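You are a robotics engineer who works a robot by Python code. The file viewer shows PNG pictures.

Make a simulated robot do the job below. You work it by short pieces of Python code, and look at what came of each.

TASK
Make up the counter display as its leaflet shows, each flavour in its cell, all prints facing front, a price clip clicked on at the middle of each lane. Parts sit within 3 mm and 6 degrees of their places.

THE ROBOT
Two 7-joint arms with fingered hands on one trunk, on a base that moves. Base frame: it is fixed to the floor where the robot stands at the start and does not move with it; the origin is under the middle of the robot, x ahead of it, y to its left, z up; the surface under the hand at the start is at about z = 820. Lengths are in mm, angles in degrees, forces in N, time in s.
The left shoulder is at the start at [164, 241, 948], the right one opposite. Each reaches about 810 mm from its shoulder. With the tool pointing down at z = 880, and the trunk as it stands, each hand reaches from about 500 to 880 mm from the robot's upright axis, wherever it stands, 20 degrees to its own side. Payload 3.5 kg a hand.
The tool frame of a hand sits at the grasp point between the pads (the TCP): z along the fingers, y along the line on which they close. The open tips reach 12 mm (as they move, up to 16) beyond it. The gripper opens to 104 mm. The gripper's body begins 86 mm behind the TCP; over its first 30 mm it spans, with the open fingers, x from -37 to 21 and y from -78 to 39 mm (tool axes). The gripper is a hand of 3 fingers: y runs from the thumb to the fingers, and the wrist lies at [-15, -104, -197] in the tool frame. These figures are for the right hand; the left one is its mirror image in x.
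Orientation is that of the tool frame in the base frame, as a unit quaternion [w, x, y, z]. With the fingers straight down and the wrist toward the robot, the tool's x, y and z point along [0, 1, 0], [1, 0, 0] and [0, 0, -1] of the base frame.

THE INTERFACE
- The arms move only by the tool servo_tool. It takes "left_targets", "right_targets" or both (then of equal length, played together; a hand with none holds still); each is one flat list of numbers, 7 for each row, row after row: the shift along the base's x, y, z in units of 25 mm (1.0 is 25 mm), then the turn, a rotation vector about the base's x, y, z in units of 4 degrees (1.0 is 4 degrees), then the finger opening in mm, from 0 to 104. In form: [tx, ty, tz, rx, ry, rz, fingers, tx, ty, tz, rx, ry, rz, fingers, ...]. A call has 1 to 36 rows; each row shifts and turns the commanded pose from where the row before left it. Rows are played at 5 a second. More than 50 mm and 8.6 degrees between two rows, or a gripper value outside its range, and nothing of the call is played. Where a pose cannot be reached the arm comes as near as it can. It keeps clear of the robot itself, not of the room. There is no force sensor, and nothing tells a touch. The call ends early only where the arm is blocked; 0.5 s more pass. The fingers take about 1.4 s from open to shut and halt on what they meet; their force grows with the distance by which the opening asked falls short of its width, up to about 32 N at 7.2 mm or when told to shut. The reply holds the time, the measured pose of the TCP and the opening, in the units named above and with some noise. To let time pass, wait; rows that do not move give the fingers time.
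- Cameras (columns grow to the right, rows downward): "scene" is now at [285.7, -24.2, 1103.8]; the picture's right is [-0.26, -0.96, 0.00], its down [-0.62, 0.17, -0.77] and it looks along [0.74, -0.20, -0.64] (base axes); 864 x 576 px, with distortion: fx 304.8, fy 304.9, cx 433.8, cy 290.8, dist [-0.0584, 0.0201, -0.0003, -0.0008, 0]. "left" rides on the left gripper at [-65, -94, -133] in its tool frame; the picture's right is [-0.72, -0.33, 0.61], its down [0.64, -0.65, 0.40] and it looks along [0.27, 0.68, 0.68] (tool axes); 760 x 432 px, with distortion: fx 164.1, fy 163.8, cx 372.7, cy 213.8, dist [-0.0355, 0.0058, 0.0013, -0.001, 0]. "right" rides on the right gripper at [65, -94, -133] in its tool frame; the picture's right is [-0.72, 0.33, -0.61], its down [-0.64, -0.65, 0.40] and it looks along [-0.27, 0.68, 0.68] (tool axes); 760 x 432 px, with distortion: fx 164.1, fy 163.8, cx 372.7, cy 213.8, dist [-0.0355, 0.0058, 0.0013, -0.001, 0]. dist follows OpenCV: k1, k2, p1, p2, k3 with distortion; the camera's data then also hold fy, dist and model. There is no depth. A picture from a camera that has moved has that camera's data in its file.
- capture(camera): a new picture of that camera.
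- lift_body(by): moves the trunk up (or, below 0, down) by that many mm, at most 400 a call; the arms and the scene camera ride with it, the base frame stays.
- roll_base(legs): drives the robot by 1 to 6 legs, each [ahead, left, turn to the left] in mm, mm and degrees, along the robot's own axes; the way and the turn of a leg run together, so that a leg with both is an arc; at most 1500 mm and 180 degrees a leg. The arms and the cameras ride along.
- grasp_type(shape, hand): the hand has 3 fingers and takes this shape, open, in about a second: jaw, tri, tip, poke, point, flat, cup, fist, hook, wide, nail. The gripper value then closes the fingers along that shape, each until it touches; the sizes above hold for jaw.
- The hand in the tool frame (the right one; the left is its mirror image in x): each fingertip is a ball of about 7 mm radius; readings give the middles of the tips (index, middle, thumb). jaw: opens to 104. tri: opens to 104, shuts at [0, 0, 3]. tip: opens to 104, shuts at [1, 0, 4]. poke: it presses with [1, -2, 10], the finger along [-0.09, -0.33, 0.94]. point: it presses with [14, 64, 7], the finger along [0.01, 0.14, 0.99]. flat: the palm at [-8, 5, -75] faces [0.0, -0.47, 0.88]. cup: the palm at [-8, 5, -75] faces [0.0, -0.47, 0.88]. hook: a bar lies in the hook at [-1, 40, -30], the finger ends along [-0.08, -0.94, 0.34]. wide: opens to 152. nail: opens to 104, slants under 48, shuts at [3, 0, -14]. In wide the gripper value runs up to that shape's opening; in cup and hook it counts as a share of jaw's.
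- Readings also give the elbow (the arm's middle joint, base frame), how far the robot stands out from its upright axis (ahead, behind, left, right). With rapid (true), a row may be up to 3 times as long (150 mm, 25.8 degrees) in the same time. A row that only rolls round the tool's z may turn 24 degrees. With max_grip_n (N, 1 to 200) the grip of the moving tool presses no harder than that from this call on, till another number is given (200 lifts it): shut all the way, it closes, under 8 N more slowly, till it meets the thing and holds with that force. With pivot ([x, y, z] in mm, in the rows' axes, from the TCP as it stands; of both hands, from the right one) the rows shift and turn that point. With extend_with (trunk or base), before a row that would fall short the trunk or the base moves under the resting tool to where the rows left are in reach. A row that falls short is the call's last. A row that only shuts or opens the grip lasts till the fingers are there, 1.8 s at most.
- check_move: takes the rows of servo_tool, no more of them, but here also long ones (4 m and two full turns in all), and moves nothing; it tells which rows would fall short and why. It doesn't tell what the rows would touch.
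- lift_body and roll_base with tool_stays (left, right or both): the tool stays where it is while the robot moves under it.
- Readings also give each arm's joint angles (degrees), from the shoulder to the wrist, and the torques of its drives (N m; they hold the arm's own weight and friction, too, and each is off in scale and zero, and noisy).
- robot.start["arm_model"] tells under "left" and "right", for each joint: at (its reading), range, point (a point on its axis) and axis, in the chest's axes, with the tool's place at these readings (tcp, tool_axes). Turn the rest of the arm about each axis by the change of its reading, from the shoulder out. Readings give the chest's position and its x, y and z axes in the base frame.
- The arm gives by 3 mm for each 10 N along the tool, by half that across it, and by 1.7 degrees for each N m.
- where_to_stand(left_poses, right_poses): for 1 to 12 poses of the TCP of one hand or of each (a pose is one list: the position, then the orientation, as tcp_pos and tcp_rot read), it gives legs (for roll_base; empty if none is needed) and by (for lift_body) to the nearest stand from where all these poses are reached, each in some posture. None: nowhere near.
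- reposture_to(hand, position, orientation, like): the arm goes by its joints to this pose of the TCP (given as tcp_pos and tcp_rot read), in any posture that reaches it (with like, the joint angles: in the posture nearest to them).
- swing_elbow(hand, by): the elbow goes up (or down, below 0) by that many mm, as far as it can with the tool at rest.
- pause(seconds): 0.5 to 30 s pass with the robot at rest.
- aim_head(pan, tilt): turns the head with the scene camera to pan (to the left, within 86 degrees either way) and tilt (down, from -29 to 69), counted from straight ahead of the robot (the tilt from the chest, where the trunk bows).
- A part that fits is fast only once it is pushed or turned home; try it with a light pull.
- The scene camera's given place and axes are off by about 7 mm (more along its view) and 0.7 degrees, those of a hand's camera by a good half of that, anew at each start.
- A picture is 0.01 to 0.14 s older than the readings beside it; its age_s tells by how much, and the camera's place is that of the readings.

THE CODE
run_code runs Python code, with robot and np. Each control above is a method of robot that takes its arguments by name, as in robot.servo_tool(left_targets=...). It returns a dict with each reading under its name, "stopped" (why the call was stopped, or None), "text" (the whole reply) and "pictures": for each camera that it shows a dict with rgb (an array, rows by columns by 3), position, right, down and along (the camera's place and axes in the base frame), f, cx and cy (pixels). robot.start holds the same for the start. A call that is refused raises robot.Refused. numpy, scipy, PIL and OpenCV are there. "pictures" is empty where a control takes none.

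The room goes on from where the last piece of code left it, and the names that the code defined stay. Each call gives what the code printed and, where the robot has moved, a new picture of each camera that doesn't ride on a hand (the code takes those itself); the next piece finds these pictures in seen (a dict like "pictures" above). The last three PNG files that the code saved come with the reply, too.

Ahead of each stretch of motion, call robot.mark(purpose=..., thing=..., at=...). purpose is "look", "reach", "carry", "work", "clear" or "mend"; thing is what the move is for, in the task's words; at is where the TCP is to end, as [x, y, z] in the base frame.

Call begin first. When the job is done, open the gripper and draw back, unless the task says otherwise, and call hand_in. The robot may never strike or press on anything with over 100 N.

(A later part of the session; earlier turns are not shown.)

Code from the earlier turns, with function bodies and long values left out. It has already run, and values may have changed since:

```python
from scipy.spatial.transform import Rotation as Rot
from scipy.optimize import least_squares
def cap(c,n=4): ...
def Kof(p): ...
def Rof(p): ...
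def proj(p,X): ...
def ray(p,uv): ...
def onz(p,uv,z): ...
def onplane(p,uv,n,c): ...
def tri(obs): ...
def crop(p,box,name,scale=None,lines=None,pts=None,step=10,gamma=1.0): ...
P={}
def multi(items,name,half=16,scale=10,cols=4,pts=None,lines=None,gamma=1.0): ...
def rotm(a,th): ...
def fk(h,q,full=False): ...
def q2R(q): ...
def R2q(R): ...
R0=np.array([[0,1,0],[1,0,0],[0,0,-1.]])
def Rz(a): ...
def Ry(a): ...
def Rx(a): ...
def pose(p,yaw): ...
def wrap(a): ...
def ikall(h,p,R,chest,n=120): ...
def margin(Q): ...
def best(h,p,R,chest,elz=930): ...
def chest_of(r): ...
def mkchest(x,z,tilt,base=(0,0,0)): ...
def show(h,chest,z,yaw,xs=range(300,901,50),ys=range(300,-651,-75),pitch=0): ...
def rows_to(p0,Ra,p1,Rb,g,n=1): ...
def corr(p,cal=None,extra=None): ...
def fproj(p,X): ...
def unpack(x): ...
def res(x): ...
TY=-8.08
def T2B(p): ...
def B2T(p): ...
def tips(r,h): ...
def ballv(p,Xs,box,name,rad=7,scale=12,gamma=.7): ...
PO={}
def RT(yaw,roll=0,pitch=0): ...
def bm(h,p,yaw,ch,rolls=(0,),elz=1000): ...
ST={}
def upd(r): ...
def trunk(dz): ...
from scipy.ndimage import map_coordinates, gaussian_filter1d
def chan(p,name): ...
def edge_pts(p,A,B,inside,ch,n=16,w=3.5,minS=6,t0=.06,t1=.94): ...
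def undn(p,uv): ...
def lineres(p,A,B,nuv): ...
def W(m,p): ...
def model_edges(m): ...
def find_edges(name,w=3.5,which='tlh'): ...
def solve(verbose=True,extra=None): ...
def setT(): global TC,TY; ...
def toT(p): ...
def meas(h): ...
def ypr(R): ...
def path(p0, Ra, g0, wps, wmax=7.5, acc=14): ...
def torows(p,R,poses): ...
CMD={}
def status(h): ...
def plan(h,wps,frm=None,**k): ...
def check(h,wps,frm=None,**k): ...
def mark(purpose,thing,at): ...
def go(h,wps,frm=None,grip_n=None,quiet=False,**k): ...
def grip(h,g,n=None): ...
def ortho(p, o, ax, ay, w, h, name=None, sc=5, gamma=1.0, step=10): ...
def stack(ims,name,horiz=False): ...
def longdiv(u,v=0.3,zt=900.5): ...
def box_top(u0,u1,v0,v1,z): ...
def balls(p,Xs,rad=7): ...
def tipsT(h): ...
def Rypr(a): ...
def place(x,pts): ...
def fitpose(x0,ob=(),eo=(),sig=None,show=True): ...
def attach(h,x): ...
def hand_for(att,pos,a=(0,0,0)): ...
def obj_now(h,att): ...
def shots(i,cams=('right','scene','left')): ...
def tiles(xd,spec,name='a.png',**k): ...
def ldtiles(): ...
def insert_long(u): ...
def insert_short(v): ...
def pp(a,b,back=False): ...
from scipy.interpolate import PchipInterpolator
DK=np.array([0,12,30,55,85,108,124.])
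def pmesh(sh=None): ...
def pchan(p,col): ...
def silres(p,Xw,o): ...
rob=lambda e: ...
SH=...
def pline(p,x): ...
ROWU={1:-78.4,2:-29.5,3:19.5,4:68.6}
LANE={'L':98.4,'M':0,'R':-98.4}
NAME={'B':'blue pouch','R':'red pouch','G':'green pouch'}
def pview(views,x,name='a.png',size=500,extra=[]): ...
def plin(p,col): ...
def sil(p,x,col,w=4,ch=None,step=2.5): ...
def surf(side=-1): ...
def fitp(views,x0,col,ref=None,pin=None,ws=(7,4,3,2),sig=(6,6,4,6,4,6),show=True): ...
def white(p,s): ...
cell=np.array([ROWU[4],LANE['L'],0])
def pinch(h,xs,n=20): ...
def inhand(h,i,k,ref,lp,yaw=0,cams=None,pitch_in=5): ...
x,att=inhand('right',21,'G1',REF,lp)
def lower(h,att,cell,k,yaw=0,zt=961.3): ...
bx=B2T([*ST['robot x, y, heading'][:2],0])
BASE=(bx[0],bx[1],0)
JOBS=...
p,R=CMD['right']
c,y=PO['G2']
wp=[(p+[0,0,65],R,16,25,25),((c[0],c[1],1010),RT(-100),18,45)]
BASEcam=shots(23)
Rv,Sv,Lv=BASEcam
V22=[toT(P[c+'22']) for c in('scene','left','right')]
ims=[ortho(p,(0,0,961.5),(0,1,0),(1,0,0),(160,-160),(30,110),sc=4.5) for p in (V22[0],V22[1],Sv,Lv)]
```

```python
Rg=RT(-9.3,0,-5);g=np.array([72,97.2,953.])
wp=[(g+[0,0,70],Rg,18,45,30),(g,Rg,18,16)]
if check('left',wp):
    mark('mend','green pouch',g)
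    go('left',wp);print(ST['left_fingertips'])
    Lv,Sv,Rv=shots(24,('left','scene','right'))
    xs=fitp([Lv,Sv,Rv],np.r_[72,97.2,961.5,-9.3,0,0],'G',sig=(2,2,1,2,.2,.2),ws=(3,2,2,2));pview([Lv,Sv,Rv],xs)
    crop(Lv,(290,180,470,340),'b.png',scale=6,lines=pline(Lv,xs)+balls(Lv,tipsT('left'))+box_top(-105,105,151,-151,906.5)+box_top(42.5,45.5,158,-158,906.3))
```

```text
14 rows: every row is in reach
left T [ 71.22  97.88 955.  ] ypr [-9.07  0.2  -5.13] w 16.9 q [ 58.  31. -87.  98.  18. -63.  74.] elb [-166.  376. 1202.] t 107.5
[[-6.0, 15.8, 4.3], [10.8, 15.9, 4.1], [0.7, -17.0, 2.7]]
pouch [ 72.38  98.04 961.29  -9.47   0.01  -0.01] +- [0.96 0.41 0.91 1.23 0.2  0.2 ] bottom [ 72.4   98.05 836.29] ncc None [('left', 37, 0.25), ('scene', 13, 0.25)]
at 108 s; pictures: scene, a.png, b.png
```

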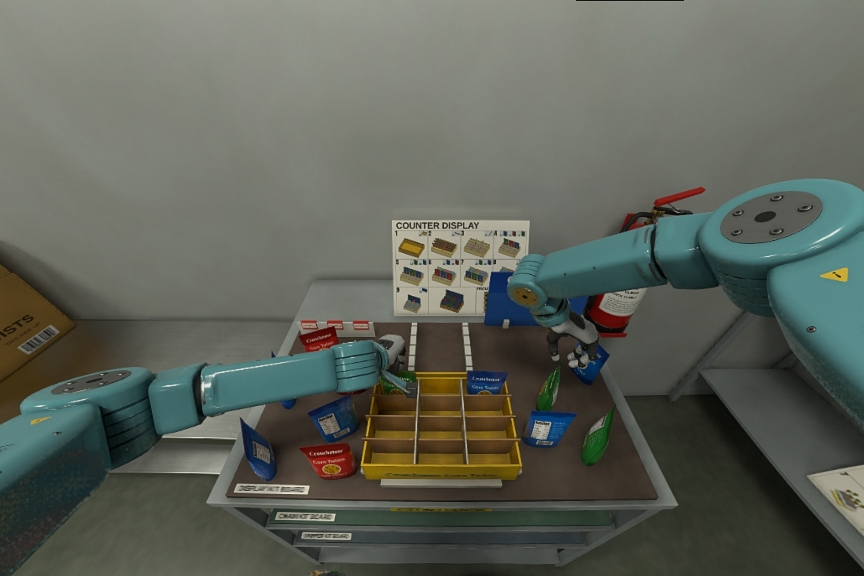

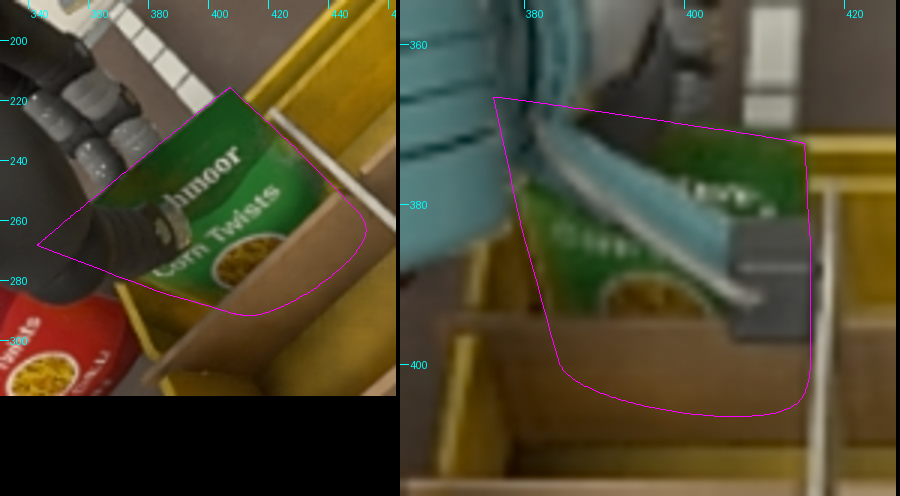

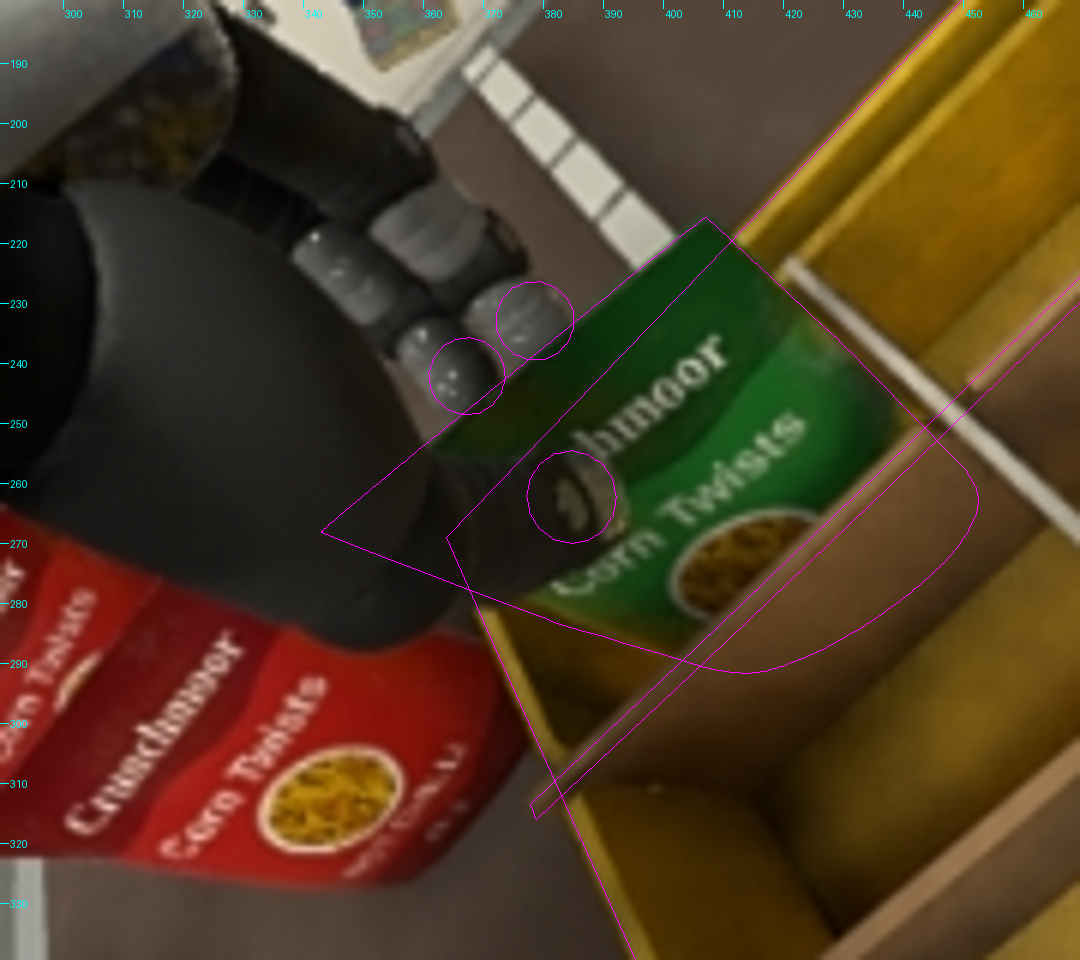

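```python
DMAX=[112]
def surf(side=-1):
    y,d=np.meshgrid(np.arange(-34,34.1,1.5),np.arange(18,DMAX[0],1.5));y=y.ravel();d=d.ravel()
    w=PchipInterpolator(DK,SH[:7])(d);t=PchipInterpolator(DK,SH[7:14])(d)
    return np.c_[side*t*(1-(y/w)**2).clip(0)**SH[14],y,-d*SH[15]/124]
REF=(Lv,xs);att=attach('left',xs)
lp=pinch('left',xs,8)
go('left',[(*hand_for(att,(68.6,98.4,966)),0,6)])
DMAX[0]=68
x,att=inhand('left',25,'G1',REF,lp)
```

```text
left T [ 71.11  97.96 954.8 ] ypr [-9.08  0.01 -4.99] w 0.4 q [ 58.  31. -87.  98.  18. -63.  74.] elb [-166.  376. 1202.] t 108.9
  tips [[-5.2, 5.1, 3.6], [10.7, 6.9, 3.9], [0.0, -6.7, 1.7]]
left T [ 67.72  94.76 959.9 ] ypr [ 0.13  0.04 -5.36] w 0.0 q [ 57.  28. -86.  99.  16. -73.  82.] elb [-162.  365. 1197.] t 109.8
pouch [ 68.28  97.8  966.83  -4.22  -2.93   1.06] +- [0.68 0.45 0.76 0.68 0.63 0.61] bottom [ 65.49  91.6  842.01] ncc 0.94 [('left', 44, 0.5), ('scene', 12, 0.51)]
in hand [ 3.04  1.21 -6.84] [-4.06 -3.37  6.41]
at 110 s; pictures: scene, a.png
```

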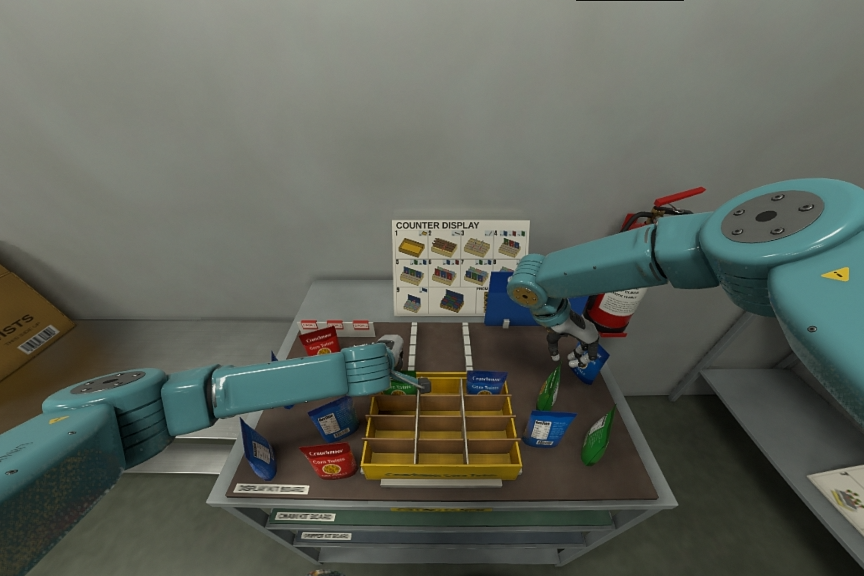

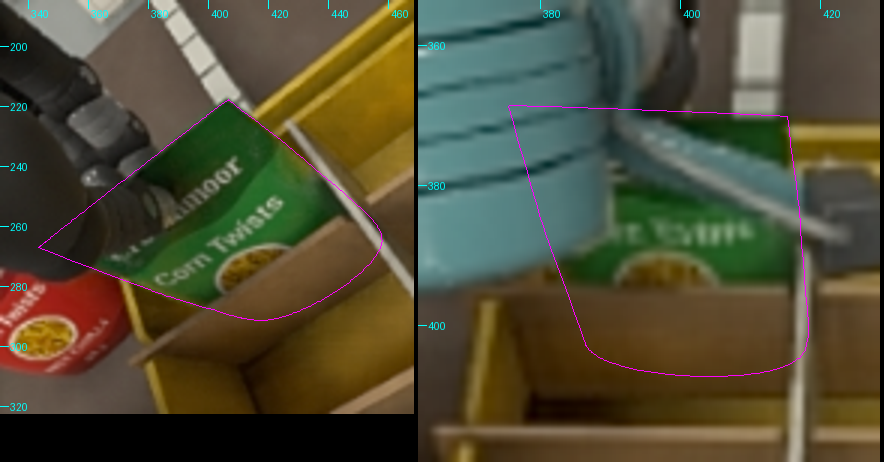

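```python
CAMT={}
for h,n in(('left','left0'),('right','right0')):
    p0=np.array(robot.start[h+'_tcp_pos']);R0_=q2R(robot.start[h+'_tcp_rot'])
    pp_=robot.start['pictures'].get(h) if robot.start.get('pictures') else None
    print(h,R0_.T@(P[n]['position']-p0),(Rof(P[n])@R0_).round(3).tolist())
    CAMT[h]=(R0_.T@(P[n]['position']-p0),Rof(P[n])@R0_)
def tcp_from(p):
    h=p['cam'];t,Rc=CAMT[h];R=Rof(p).T@Rc;return B2T(p['position']-R@t),Rz(-TY)@R
for n in['left24','left25','right21','right20','right19','right18','right16']:
    p,R=tcp_from(P[n]);print(n,p,ypr(R))
for i in range(5):
    q=cap('left',1);p,R=tcp_from(q);print(p,ypr(R),q['read'])
```

```text
left [ -64.6  -95.5 -131.6] [[-0.718, -0.327, 0.614], [0.642, -0.652, 0.403], [0.269, 0.684, 0.678]]
right [  66.7  -96.7 -133. ] [[-0.719, 0.327, -0.613], [-0.641, -0.653, 0.403], [-0.269, 0.683, 0.679]]
left24 [ 72.63  96.75 955.01] [-9.17 -0.   -5.1 ]
left25 [ 69.61  95.77 959.96] [ 0.18 -0.13 -5.26]
right21 [  68.9   109.5  1033.86] [ 0.25  0.04 -4.99]
right20 [ 276.78 -315.16  974.35] [12.78  0.14 -9.95]
right19 [  69.86 -101.52  950.08] [-1.29 -1.99 -5.77]
right18 [  72.69 -100.19 1034.85] [ 0.04  0.24 -2.6 ]
right16 [ 20.41 -45.58 893.61] [90.8   0.34 -1.69]
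[ 69.61  95.77 959.96] [ 0.18 -0.13 -5.26] {'stopped': None, 'taken': ''}
[ 69.61  95.77 959.96] [ 0.18 -0.13 -5.26] {'stopped': None, 'taken': ''}
[ 69.61  95.77 959.96] [ 0.18 -0.13 -5.26] {'stopped': None, 'taken': ''}
[ 69.61  95.77 959.96] [ 0.18 -0.13 -5.26] {'stopped': None, 'taken': ''}
[ 69.61  95.77 959.96] [ 0.18 -0.13 -5.26] {'stopped': None, 'taken': ''}
at 110 s; pictures: none, as the robot has not moved
```

```python
CAMT['left']=(np.array([-65,-94,-133.]),CAMT['left'][1]);CAMT['right']=(np.array([65,-94,-133.]),CAMT['right'][1])
def meas(h):
    p,R=B2T(ST[h+'_tcp_pos']),Rz(-TY)@q2R(ST[h+'_tcp_rot']);p2,R2=tcp_from(cap(h,1))
    return (p+p2)/2,Rot.from_matrix([R,R2]).mean().as_matrix()
def attach_pic(pn,x):
    p,R=tcp_from(P[pn]);return (R.T@(x[:3]-p),R.T@Rypr(x[3:]))
def pinch(h,xs,n,pn):
    p,R=tcp_from(P[pn]); grip(h,0,n); return Rypr(xs[3:]).T@(p+R@[0,0,3]-xs[:3])*[0,1,1]
def inhand(h,i,k,ref,lp,yaw=0,pitch_in=6,x0=None,new=True):
    cams=(h,'scene','left' if h=='right' else 'right')
    V=shots(i,cams) if new else [toT(P[c+str(i)]) for c in cams]
    p,R=tcp_from(P[h+str(i)]);pin=(lp,p+R@[0,0,3]);Ro=R@R0.T@Ry(pitch_in)@Rz(yaw)
    a=Rot.from_matrix(Ro).as_euler('ZXY',degrees=True)
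    x=fitp(V,np.r_[pin[1]-Ro@lp,a] if x0 is None else x0,k[0],ref=ref,pin=pin);pview(V,x)
    att=attach_pic(h+str(i),x);print('in hand',att[0],Rot.from_matrix(R0@att[1]).as_euler('ZXY',degrees=True));return x,att
p,R=tcp_from(P['left24']);lp=Rypr(xs[3:]).T@(p+R@[0,0,3]-xs[:3])*[0,1,1];print(lp)
x,att=inhand('left',25,'G1',REF,lp,new=False)
go('left',[(*hand_for(att,(68.6,98.4,964.5)),0,4,1),(*hand_for(att,(68.6,98.4,961.3)),0,4)])
x,att=inhand('left',26,'G1',REF,lp,x0=obj_now('left',att))
```

```text
[ -0.    -0.85 -10.79]
pouch [ 68.89  98.2  966.2   -4.21  -3.13   1.4 ] +- [0.69 0.44 0.76 0.67 0.62 0.62] bottom [ 65.35  91.62 841.42] ncc 0.94 [('left', 45, 0.45), ('scene', 11, 0.74)]
in hand [ 2.02  1.36 -7.68] [-4.1  -3.39  6.66]
left T [ 68.7   99.45 953.05] ypr [ 4.72  3.2  -6.68] w 0.0 q [ 57.  25. -86.  97.  12. -79.  84.] elb [-159.  348. 1190.] t 110.6
pouch [ 68.59 101.78 960.08   0.33  -0.11   0.3 ] +- [0.71 0.49 0.74 0.68 0.65 0.65] bottom [ 67.94 101.54 835.08] ncc 0.93 [('left', 41, 0.39)]
in hand [ 2.1   1.5  -7.76] [-4.01 -3.71  6.7 ]
at 111 s; pictures: scene, a.png
```

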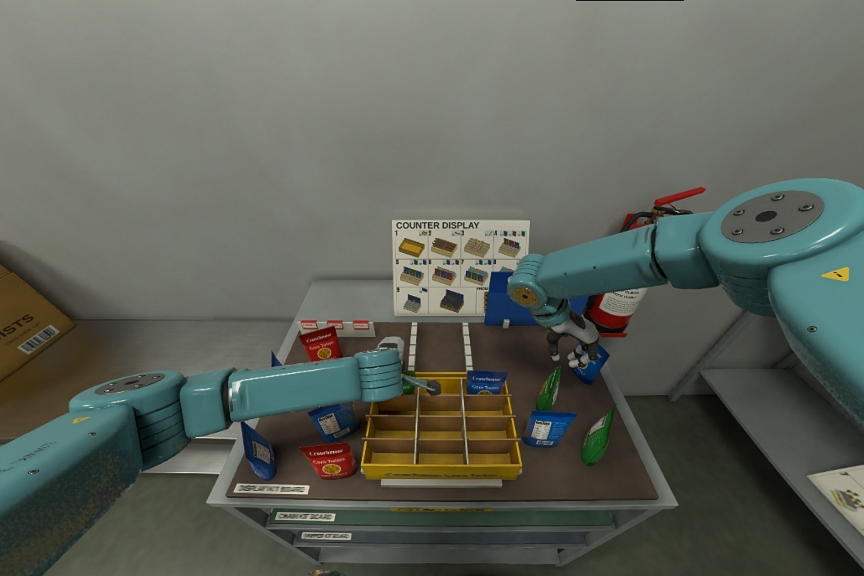

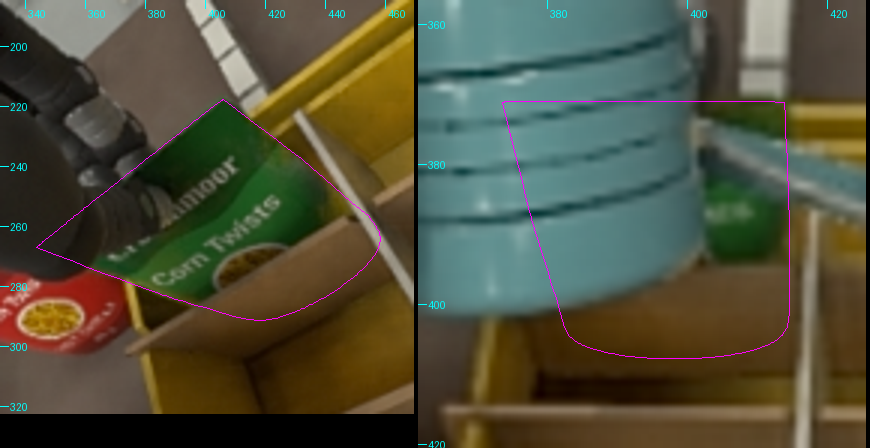

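```python
print(obj_now('left',att))
p,R=meas('left');e=np.array([68.8,98.4,961.5])-obj_now('left',att)[:3]
go('left',[(p+e,R,0,3)]);print(obj_now('left',att))
def release(h,g=14):
    upd(robot.servo_tool(**{h+'_targets':[0,0,0,0,0,0,0]},max_grip_n=2))
    grip(h,g)
xe=obj_now('left',att)
release('left')
V=shots(27,('left','scene'))
x=fitp(V,xe,'G',ref=REF,sig=(3,3,1,4,.2,.2));pview(V,x)
```

```text
[ 69.16 101.14 961.03   0.31  -0.03   0.27]
left T [ 66.38  95.99 953.2 ] ypr [ 4.58  3.12 -6.65] w 0.0 q [ 57.  25. -86.  97.  12. -79.  84.] elb [-158.  345. 1189.] t 111.2
[ 66.84  97.7  961.19   0.17  -0.11   0.3 ]
left T [ 66.6   96.09 953.41] ypr [ 4.62  3.11 -6.74] w 11.5 q [ 57.  25. -86.  97.  12. -79.  84.] elb [-158.  345. 1189.] t 113.2
  tips [[-6.0, 14.8, 3.8], [11.2, 13.5, 4.0], [2.1, -14.7, 2.5]]
pouch [ 68.65  98.62 960.85   0.11  -0.14   0.29] +- [0.55 0.47 0.82 0.83 0.19 0.19] bottom [ 68.02  98.31 835.85] ncc 0.94 [('left', 35, 0.5), ('scene', 4, 0.87)]
at 113 s; pictures: scene, a.png
```

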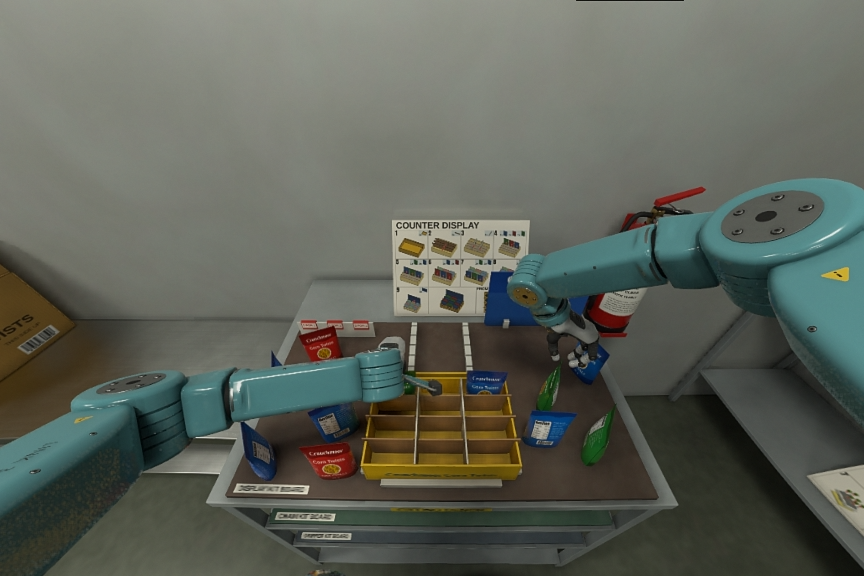

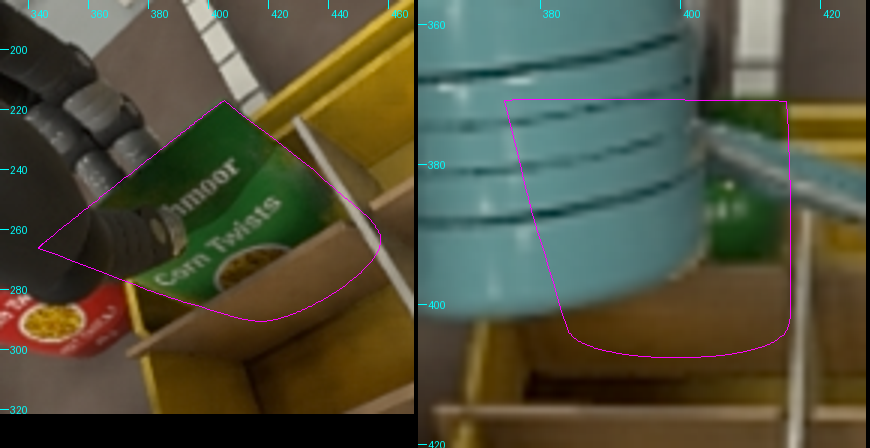

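```python
DMAX[0]=112
N=[28];HOLD={}
def other(h): return 'left' if h=='right' else 'right'
def reach_wps(h,k,yaw=None,zs=1010,up=True):
    p,R=CMD[h];c,y=PO[k];y=y if yaw is None else yaw;Rg=RT(y,0,-5);g=np.r_[c[:2],949.5]
    wp=[(np.r_[p[:2],zs],R,15,25,22)] if up else []
    return wp+[(np.r_[c[:2],zs],Rg,17,45,25),(g,Rg,17,18)]
def carry_wps(h,k,row,lane,g,Rg,yaw=0,mid=None,zc=1096):
    Rp=RT(yaw,0,-6);cell=np.array([ROWU[row],LANE[lane],0])
    wp=[(np.r_[g[:2],zc],Rg,0,30,18)]
    if mid: wp+=mid
    return wp+[(cell+[0,0,zc-4],Rp,0,42)]
def fetch(h,k,row,lane,yawp=0,yawg=None,mid=None,up=True,pre=None):
    wp=pre or reach_wps(h,k,yawg,up=up);g,Rg=wp[-1][:2];wp2=carry_wps(h,k,row,lane,g,Rg,yawp,mid)
    if not check(h,wp+wp2+[(np.r_[wp2[-1][0][:2],953],wp2[-1][1],0,30)],frm=CMD[h]): return
    mark('reach',NAME[k[0]],g);go(h,wp,frm=CMD[h])
    N[0]+=1;V=shots(N[0],(h,'scene',other(h)));x0=np.r_[PO[k][0],PO[k][1],0,0]
    xs=fitp(V,x0,k[0],sig=(2,2,.7,2,.2,.2),ws=(3,2,2,2));pview(V,xs,'b.png')
    p,R=tcp_from(P[h+str(N[0])]);off=Rypr(xs[3:]).T@(p-xs[:3]);print('tcp in pouch',off)
    assert abs(off[0])<5 and abs(off[1])<6 and -12<off[2]<-4
    lp=pinch(h,xs,12,h+str(N[0]));ref=(V[0],xs)
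    mark('carry',NAME[k[0]],wp2[-1][0]);go(h,wp2,frm=CMD[h])
    N[0]+=1;x,att=inhand(h,N[0],k,ref,lp,yaw=wrap(PO[k][1]-(PO[k][1] if yawg is None else yawg)))
    HOLD[h]=dict(k=k,att=att,ref=ref,lp=lp,cell=np.array([ROWU[row],LANE[lane]]))
def put(h):
    H=HOLD[h];att=H['att'];k=H['k'];cu,cv_=H['cell'];a=(0,0,0);z0=obj_now(h,att)[2];zt=961.2
    mark('carry',NAME[k[0]],hand_for(att,(cu,cv_,zt),a)[0])
    go(h,[(*hand_for(att,(cu,cv_,z0-10),a),0,12,5),(*hand_for(att,(cu,cv_,zt+8),a),0,24)],frm=CMD[h],quiet=True)
    DMAX[0]=62;N[0]+=1
    try: x,att2=inhand(h,N[0],k,H['ref'],H['lp'],x0=obj_now(h,att))
    finally: DMAX[0]=112
    x1=obj_now(h,att);print('by reading',x1)
    assert np.abs(x[3:]-x1[3:]).max()<3.5 and np.abs(x[:3]-x1[:3]).max()<4
    b=(place(x,[(0,0,-125)])[0]+2*place(x1,[(0,0,-125)])[0])/3;e=np.r_[cu-b[0],cv_-b[1],zt-x1[2]];print('last step',e)
    p,R=CMD[h];go(h,[(p+e*[1,1,.4],R,0,4,1),(p+e,R,0,4)],frm=(p,R),quiet=True)
    xe=obj_now(h,att);print('down',xe)
    mark('clear',NAME[k[0]],CMD[h][0]+[0,0,55]);release(h,13)
    DMAX[0]=62;N[0]+=1;V=shots(N[0],(h,'scene',other(h)))
    x=fitp(V,np.r_[xe[:2],961.2,xe[3],0,0],k[0],ref=H['ref'],sig=(3,3,1,4,.2,.2));pview(V,x,'c.png');DMAX[0]=112
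    print('error',x[:2]-H['cell'],x[3])
CMD['left']=meas('left')
fetch('left','R3',4,'M')
```

```text
30 rows: every row is in reach
left T [189.24 306.   949.  ] ypr [24.38 -0.07 -5.12] w 14.7 q [ 60.  34. -77.  68.  26. -57.  76.] elb [-164.  393. 1222.] t 116.0
pouch [187.02 306.81 956.98  22.39  -0.02   0.05] +- [0.44 0.43 0.61 0.72 0.18 0.17] bottom [186.93 306.73 831.98] ncc None [('left', 85, 0.25), ('scene', 45, 0.5)]
tcp in pouch [ 0.88 -1.52 -8.58]
left T [189.26 305.78 949.09] ypr [24.3  -0.07 -5.11] w 0.1 q [ 60.  34. -77.  68.  26. -57.  76.] elb [-166.  392. 1220.] t 117.1
  tips [[-5.9, 4.8, 3.7], [10.4, 6.7, 4.0], [0.0, -5.9, 2.1]]
left T [  69.25    0.47 1091.47] ypr [-0.02 -0.32 -5.96] w 0.1 q [ 71.  14. -81. 100.  28. -91.  81.] elb [-110.  291. 1251.] t 121.2
pouch [  68.83    2.79 1099.26   -3.63   -0.47    1.06] +- [0.62 0.39 0.66 0.65 0.34 0.39] bottom [ 66.46   1.91 974.29] ncc 0.84 [('left', 63, 0.44), ('scene', 47, 0.47)]
in hand [ 2.15  1.18 -8.17] [-3.54 -0.52  7.03]
at 121 s; pictures: scene, b.png, a.png
```

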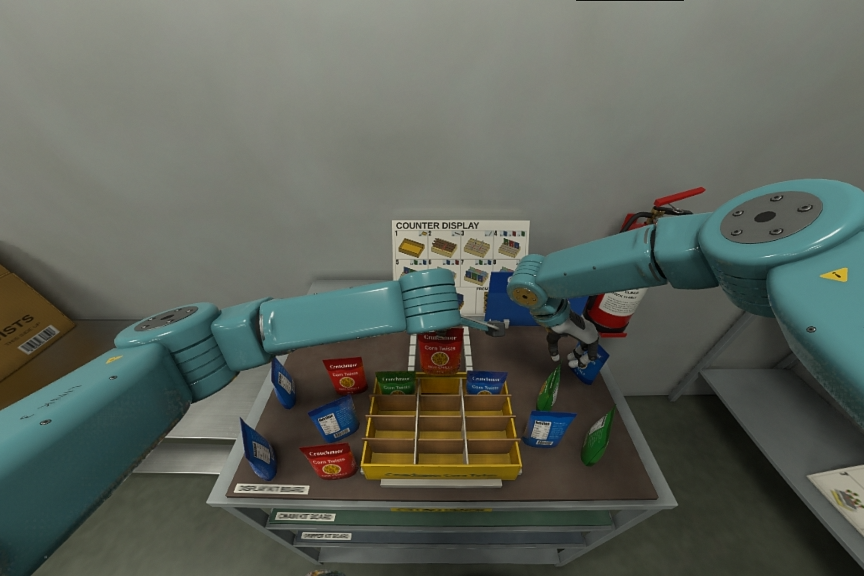

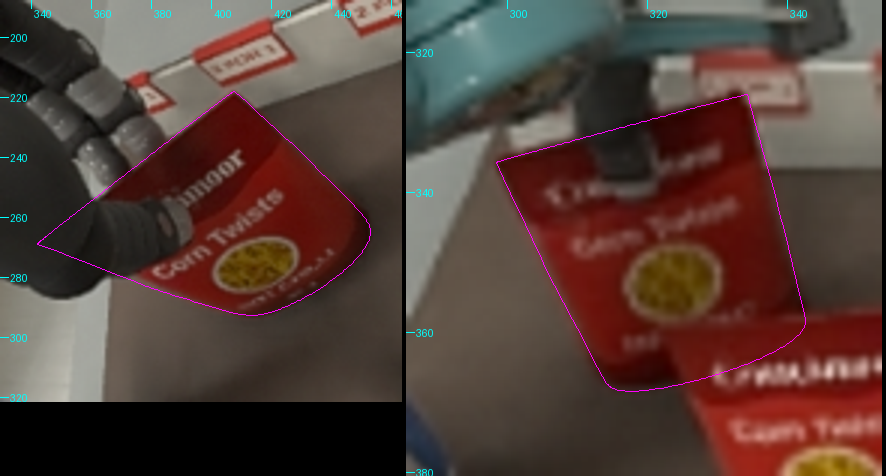

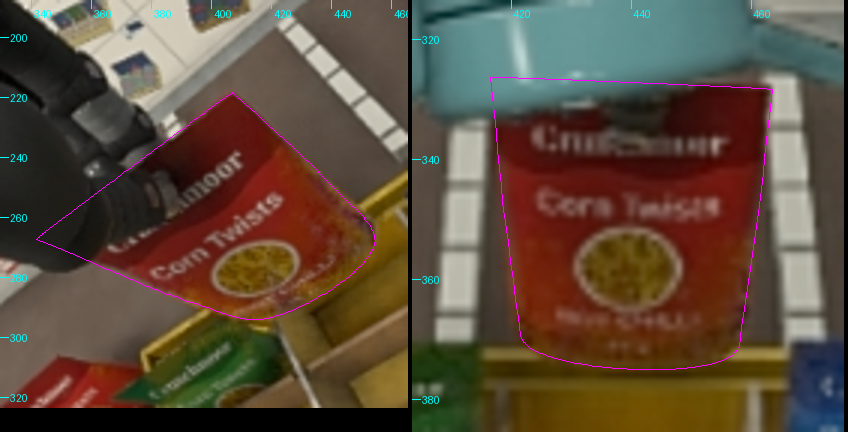

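```python
put('left')
```

```text
pouch [ 69.12   1.95 967.92   0.39   0.4   -0.28] +- [0.74 0.45 0.73 0.99 0.74 0.68] bottom [ 69.72   2.83 842.92] ncc 0.98 [('left', 39, 0.23)]
in hand [ 1.94  0.77 -8.04] [-3.24 -0.13  6.94]
by reading [ 69.25   1.61 968.47   0.05   0.08  -0.09]
last step [-0.93 -2.13 -7.27]
down [ 68.56  -1.07 961.84   0.05   0.09  -0.06]
left T [ 68.42  -3.31 953.93] ypr [ 3.62  0.16 -7.12] w 11.8 q [ 59.   9. -90.  85.  13. -79.  89.] elb [-142.  268. 1190.] t 125.9
  tips [[-5.7, 14.0, 4.2], [11.8, 12.6, 4.4], [-1.9, -15.5, 3.2]]
pouch [ 71.41  -0.58 961.1    2.19  -0.01  -0.02] +- [0.58 0.38 0.74 0.84 0.19 0.19] bottom [ 71.47  -0.6  836.1 ] ncc 0.97 [('left', 47, 0.24)]
error [ 2.81 -0.58] 2.187137166774452
at 126 s; pictures: scene, a.png, c.png
```

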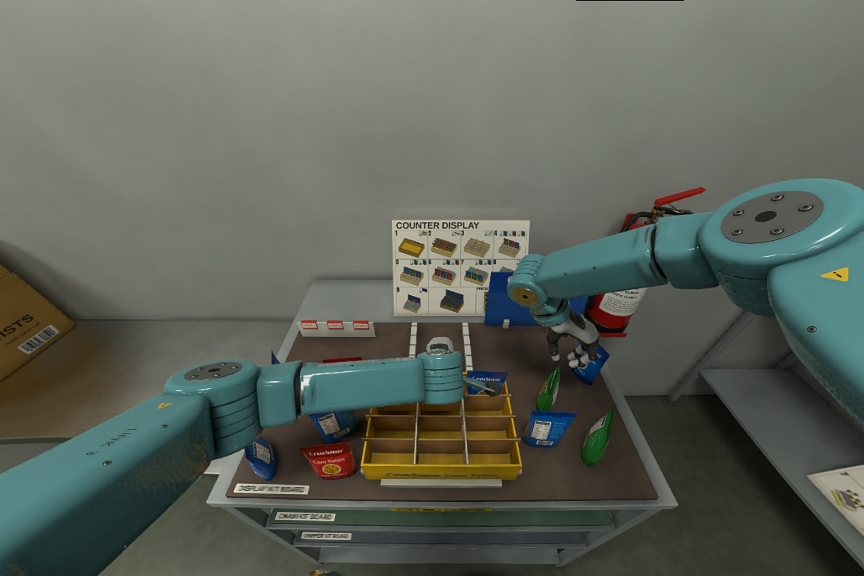

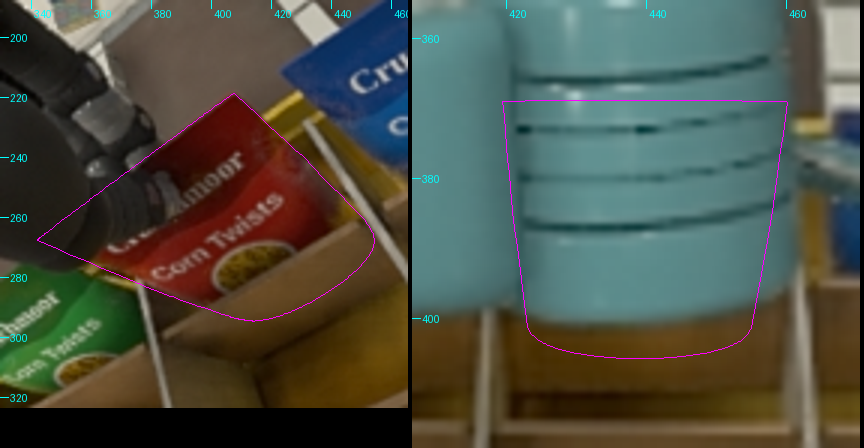

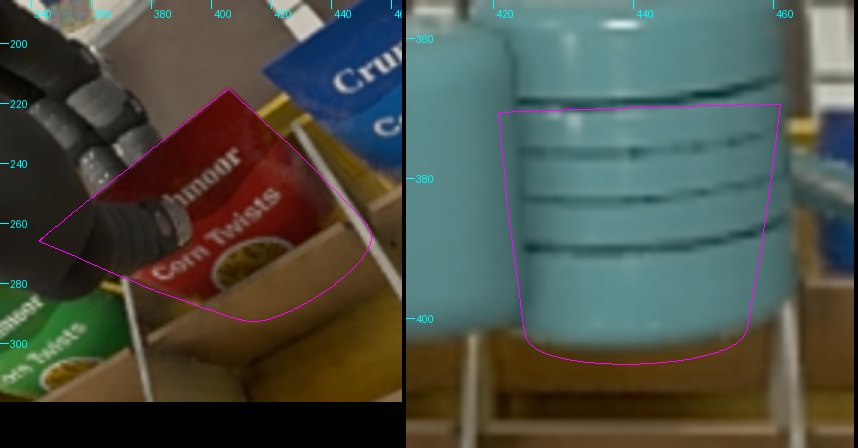

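```python
Lv=toT(P['left%d'%N[0]]);Rv=toT(P['right%d'%N[0]])
stack([ortho(Lv,(0,0,961.2),(0,1,0),(1,0,0),(160,-160),(50,90),sc=4.5,gamma=.6,step=5),ortho(Lv,(0,0,906.3),(0,1,0),(1,0,0),(160,-160),(-65,110),sc=4.5,gamma=.7,step=5)],'a.png')
```

```text
at 126 s; pictures: a.png
```

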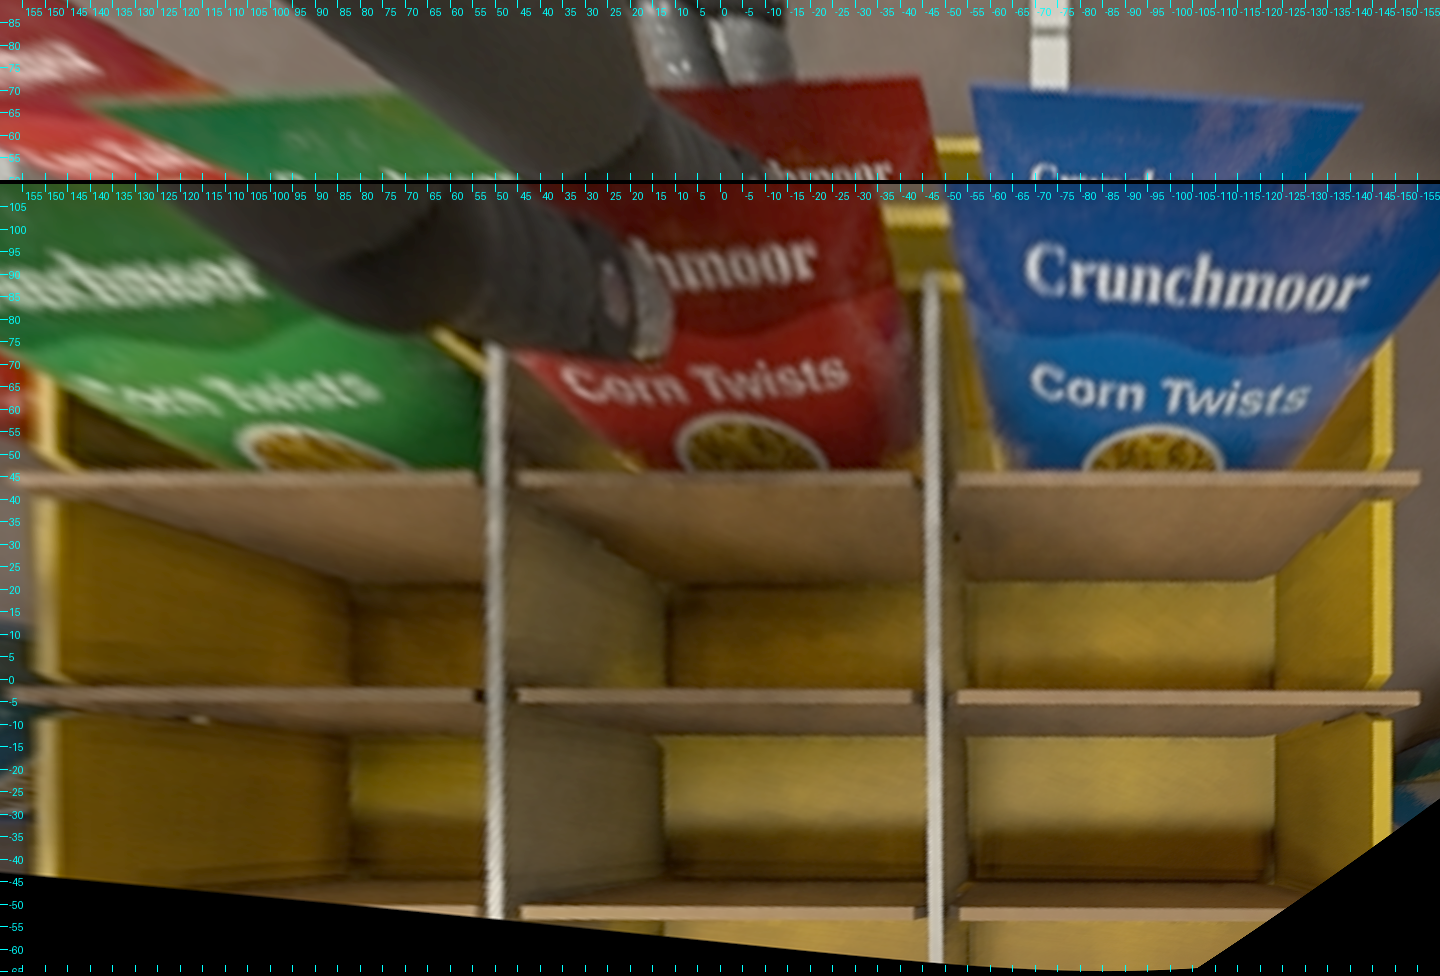

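```python
ROWU={1:-78.2,2:-29.4,3:19.4,4:68.2}
H=HOLD['left'];DMAX[0]=62
def stage(h,nm,x0,k,ref):
    N[0]+=1;V=shots(N[0],(h,));print(nm,end=' ');x=fitp(V,x0,k[0],ref=ref,sig=(3,3,1.5,4,2,2),ws=(3,2,2,2));print('    tcp',tcp_from(P[h+str(N[0])])[0],ST[h+'_fingertips']);return x
x0=np.array([71,-.6,961,2,0,0.])
x=stage('left','open',x0,'R',H['ref'])
mark('mend','red pouch',CMD['left'][0]+[-1.5,0,0])
grip('left',0,8);x=stage('left','pinched',x,'R',H['ref'])
```

```text
open pouch [ 71.49  -0.27 960.96   1.61  -0.6   -0.13] +- [1.17 0.57 1.16 0.92 0.68 0.8 ] bottom [ 71.81  -1.56 835.96] ncc 0.97 [('left', 46, 0.4)]
    tcp [ 68.04  -2.47 953.76] [[-5.7, 14.0, 4.2], [11.8, 12.6, 4.4], [-1.9, -15.5, 3.2]]
left T [ 68.39  -3.25 953.67] ypr [ 3.62  0.17 -7.11] w 0.1 q [ 59.   9. -90.  85.  13. -79.  89.] elb [-142.  268. 1190.] t 127.1
  tips [[-5.7, 4.4, 4.1], [11.7, 7.0, 3.4], [0.0, -7.4, 2.9]]
pinched pouch [ 69.23  -0.2  960.2   -0.62  -0.59  -0.37] +- [1.03 0.56 1.14 0.73 0.65 0.73] bottom [ 70.03  -1.51 835.2 ] ncc 0.96 [('left', 46, 0.36)]
    tcp [ 68.    -2.45 953.53] [[-5.7, 4.4, 4.1], [11.7, 7.0, 3.4], [0.0, -7.4, 2.9]]
at 127 s; pictures: scene
```

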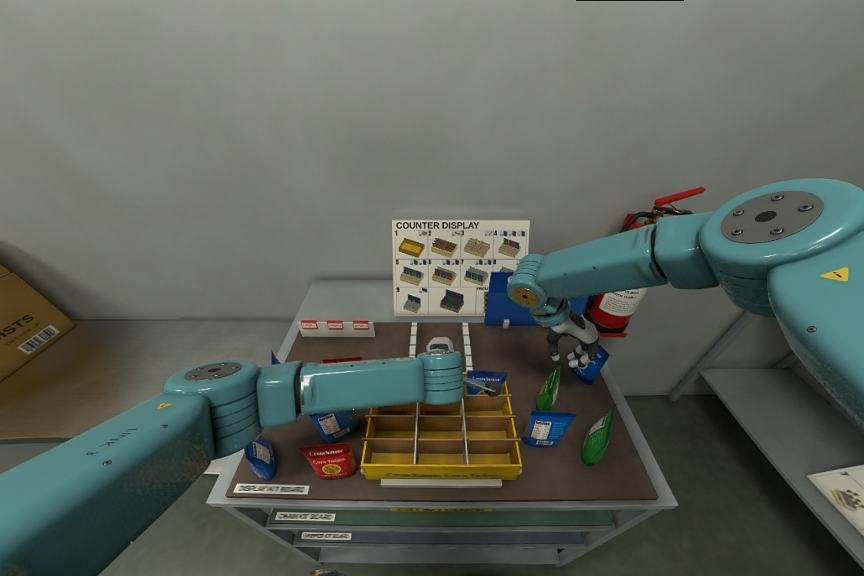

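```python
p,R=CMD['left']
go('left',[(p+[-2,.5,1.5],R,0,3),(p+[-2,.5,-.8],R,0,3)],frm=(p,R));x=stage('left','shifted',x-[2,0,0,0,0,0],'R',H['ref'])
upd(robot.servo_tool(left_targets=[0,0,0,0,0,0,0],max_grip_n=2));x=stage('left','eased',x,'R',H['ref'])
mark('clear','red pouch',CMD['left'][0]+[0,0,55])
grip('left',13);x=stage('left','open',x,'R',H['ref']);DMAX[0]=112
```

```text
left T [ 67.28  -3.99 953.03] ypr [ 3.54  0.14 -7.22] w 0.1 q [ 59.   9. -91.  86.  13. -79.  90.] elb [-140.  266. 1190.] t 128.0
shifted pouch [ 67.46  -2.05 959.65  -0.98  -0.6   -1.25] +- [1.08 0.61 1.17 0.74 0.68 0.75] bottom [ 70.16  -3.41 834.69] ncc 0.94 [('left', 45, 0.33)]
    tcp [ 67.12  -4.14 952.35] [[-5.7, 4.4, 4.1], [11.3, 6.2, 4.1], [0.0, -7.4, 2.9]]
eased pouch [ 67.62  -1.96 959.55  -0.63  -0.52  -1.23] +- [1.07 0.58 1.16 0.74 0.66 0.75] bottom [ 70.3   -3.13 834.58] ncc 0.94 [('left', 44, 0.33)]
    tcp [ 67.21  -4.08 952.74] [[-5.7, 4.4, 4.1], [11.3, 6.2, 4.1], [0.1, -7.3, 3.2]]
left T [ 67.14  -3.36 951.95] ypr [ 3.63  0.13 -7.1 ] w 11.2 q [ 59.   9. -91.  86.  13. -79.  90.] elb [-141.  267. 1190.] t 129.8
  tips [[-6.1, 12.4, 3.4], [11.5, 13.5, 4.2], [0.3, -15.1, 3.3]]
open pouch [ 70.19  -2.43 960.23  -0.24  -0.45  -0.31] +- [1.16 0.58 1.16 0.94 0.71 0.76] bottom [ 70.86  -3.41 835.23] ncc 0.97 [('left', 46, 0.29)]
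    tcp [ 67.06  -3.76 951.8 ] [[-6.1, 12.4, 3.4], [11.5, 13.5, 4.2], [0.3, -15.1, 3.3]]
at 130 s; pictures: scene
```

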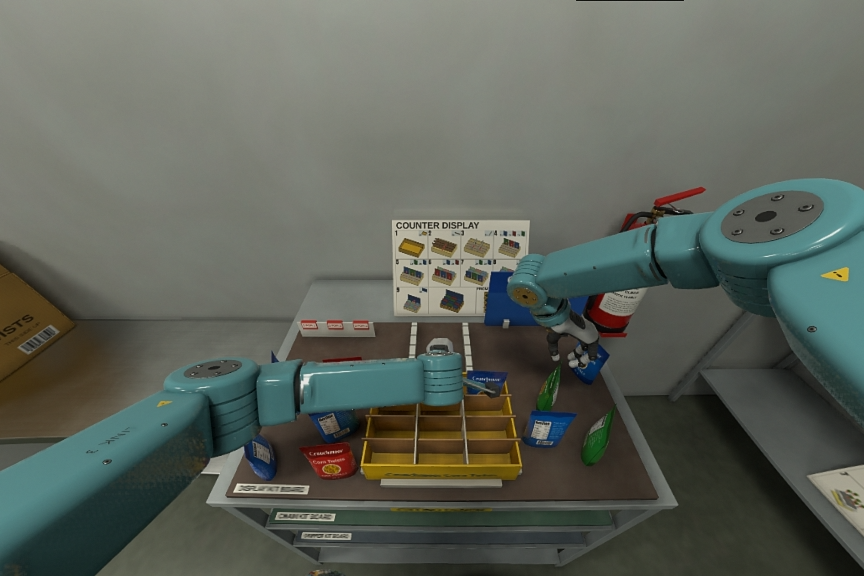

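```python
def ridges(p):
    lum=p['rgb'].astype(np.float64)@[.45,.45,.1];Hh,Ww=lum.shape;out=[]
    segs=[]
    for u,wd,sg in((-103,4,.25),(-53.8,3,.7),(-5,3,.7),(43.8,3,.7),(103,4,.25)):
        for v0 in(-135,-105,-75,-30,0,30,75,105,135): segs.append((0,u,v0,wd,sg))
    for v,wd,sg in((-149.1,4,.25),(-49,3,.8),(49,3,.8),(149.1,4,.25)):
        for u0 in(-78,-29,19,68): segs.append((1,v,u0,wd,sg))
    s=np.arange(-7,7.01,.2)
    for ax,c,m,wd,sg in segs:
        A,B=np.meshgrid(c+s,m+np.linspace(-9,9,7));Xs=np.stack([A,B,0*A+906.4] if ax==0 else [B,A,0*A+906.4],-1).reshape(-1,3)
        d=Xs-p['position']
        if ((d@p['along'])/np.linalg.norm(d,axis=1)).min()<.38: continue
        uv=fproj(p,Xs)
        if uv.min()<2 or uv[:,0].max()>Ww-3 or uv[:,1].max()>Hh-3: continue
        I=map_coordinates(lum,[uv[:,1],uv[:,0]],order=1).reshape(A.shape);pr=I.mean(0);g=gaussian_filter1d(pr,1.5,order=1)
        ppm=np.linalg.norm(uv[0]-uv[len(s)-1])/14
        if ppm<.42: continue
        k=18+np.argmax(pr[18:-18]);i=k-16+np.argmax(g[k-16:k+1]);j=k+np.argmin(g[k:k+17])
        rgb=p['rgb'][int(round(uv[3*len(s)+k,1])),int(round(uv[3*len(s)+k,0]))].astype(float)
        okc=(rgb[2]<.62*rgb[0] and rgb[1]>.7*rgb[0]) if wd==4 else ((.55<rgb[2]/rgb[0]<.85 and .75<rgb[1]/rgb[0]<.93) if ax==0 else (rgb[2]>.8*rgb[0] and rgb.min()>110 and abs(rgb[1]-rgb[0])<12))
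        if not okc or k in(18,len(s)-19) or not(wd-1.2<s[j]-s[i]<wd+2) or min(pr[k]-pr[max(i-6,0)],pr[k]-pr[min(j+6,len(s)-1)])<12 or I[:,k].std()>10: continue
        cc=c+(s[i]+s[j])/2;Xm=[cc,m,906.4] if ax==0 else [m,cc,906.4]
        out.append((ax,c,sg,fproj(p,[Xm])[0],cc-c))
    return out
def refine(p,show=False):
    rd=ridges(p)
    if len(rd)<4: return p
    uv=np.array([r[3] for r in rd]);n=np.c_[undn(p,uv),np.ones(len(uv))];R=np.array([p['right'],p['down'],p['along']])
    ax=np.array([r[0] for r in rd]);c=np.array([r[1] for r in rd]);ids=sorted(set((r[0],r[1],r[2]) for r in rd));idx=np.array([ids.index(r[:3]) for r in rd])
    def mk(x):
        q=dict(p);q['position']=p['position']+x[:3];R2=R@Rot.from_rotvec(np.radians(x[3:6])).as_matrix().T;q['right'],q['down'],q['along']=R2;return q,R2
    def f(x):
        q,R2=mk(x);d=n@R2;Xw=q['position']+d*((906.4-q['position'][2])/d[:,2])[:,None]
        return np.r_[rob((Xw[np.arange(len(ax)),ax]-c-x[6:][idx])/.5),x[:3]/1.2,x[3:6]/.2,x[6:]/[i[2] for i in ids]]
    s=least_squares(f,np.zeros(6+len(ids)))
    if show: print('refine',p['cam'],len(rd),s.x[:6],{(i[0],i[1]):round(float(v),1) for i,v in zip(ids,s.x[6:])})
    return mk(s.x)[0]
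DMAX[0]=62
for i in range(N[0]-5,N[0]+1):
    q=refine(toT(P['left%d'%i]),True);x=fitp([q],np.array([70,-1,961,0,0,0.]),'R',ref=H['ref'],sig=(3,3,1.5,4,2,2),ws=(3,2,2,2))
x=fitp([q],np.array([70,-1,961.2,0,0,0.]),'R',ref=H['ref'],sig=(3,3,.5,4,.2,.2),ws=(3,2,2,2));DMAX[0]=112
stack([ortho(q,(0,0,961.2),(0,1,0),(1,0,0),(160,-160),(50,90),sc=4.5,gamma=.6,step=5),ortho(q,(0,0,906.3),(0,1,0),(1,0,0),(160,-160),(-65,110),sc=4.5,gamma=.7,step=5)],'a.png')
```

```text
refine left 4 [-0.53 -1.09  0.77 -0.09  0.04  0.02] {(0, 43.8): 0.2, (1, -149.1): 0.1, (1, -49): 0.0, (1, 149.1): -0.0}
pouch [ 71.28  -1.4  961.16   1.59  -0.64   0.13] +- [1.18 0.57 1.18 0.92 0.73 0.79] bottom [ 71.04  -2.8  836.17] ncc 0.97 [('left', 47, 0.27)]
refine left 5 [-0.57 -1.16  0.77 -0.08  0.04  0.  ] {(0, 43.8): 0.2, (1, -149.1): 0.1, (1, -49): 0.2, (1, 149.1): -0.0}
pouch [ 71.23  -1.47 961.17   1.57  -0.67   0.13] +- [1.16 0.58 1.16 0.88 0.68 0.79] bottom [ 70.99  -2.94 836.18] ncc 0.97 [('left', 48, 0.41)]
refine left 6 [-0.54 -1.17  0.74 -0.07  0.05 -0.05] {(0, 43.8): 0.2, (1, -149.1): 0.0, (1, -49): 0.3, (1, 149.1): -0.0}
pouch [ 68.91  -1.5  960.47  -0.61  -0.59  -0.19] +- [1.02 0.57 1.14 0.73 0.64 0.73] bottom [ 69.32  -2.8  835.48] ncc 0.96 [('left', 46, 0.34)]
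refine left 6 [-1.05 -0.21  1.43  0.11  0.04  0.  ] {(0, 43.8): 0.4, (1, -149.1): 0.1, (1, -49): 0.0, (1, 149.1): -0.0}
pouch [ 67.36  -1.92 960.11  -0.91  -0.2   -0.62] +- [1.04 0.59 1.14 0.72 0.65 0.74] bottom [ 68.7   -2.38 835.12] ncc 0.94 [('left', 47, 0.31)]
refine left 6 [-1.08 -0.22  1.35  0.1   0.05  0.  ] {(0, 43.8): 0.4, (1, -149.1): 0.1, (1, -49): -0.0, (1, 149.1): -0.0}
pouch [ 67.35  -1.86 960.12  -0.5   -0.18  -0.59] +- [1.04 0.59 1.15 0.73 0.66 0.74] bottom [ 68.64  -2.26 835.13] ncc 0.94 [('left', 45, 0.28)]
refine left 5 [-0.89 -0.3   1.41  0.09  0.08  0.02] {(0, 43.8): 0.3, (1, -149.1): 0.0, (1, -49): 0.3, (1, 149.1): -0.0}
pouch [ 69.89  -2.34 960.85  -0.17  -0.25   0.22] +- [1.16 0.58 1.17 0.95 0.72 0.77] bottom [ 69.41  -2.89 835.85] ncc 0.97 [('left', 46, 0.24)]
pouch [ 69.52  -2.55 961.19   0.14  -0.01   0.01] +- [0.42 0.35 0.45 0.8  0.19 0.19] bottom [ 69.5   -2.56 836.19] ncc 0.97 [('left', 46, 0.29)]
at 130 s; pictures: a.png
```

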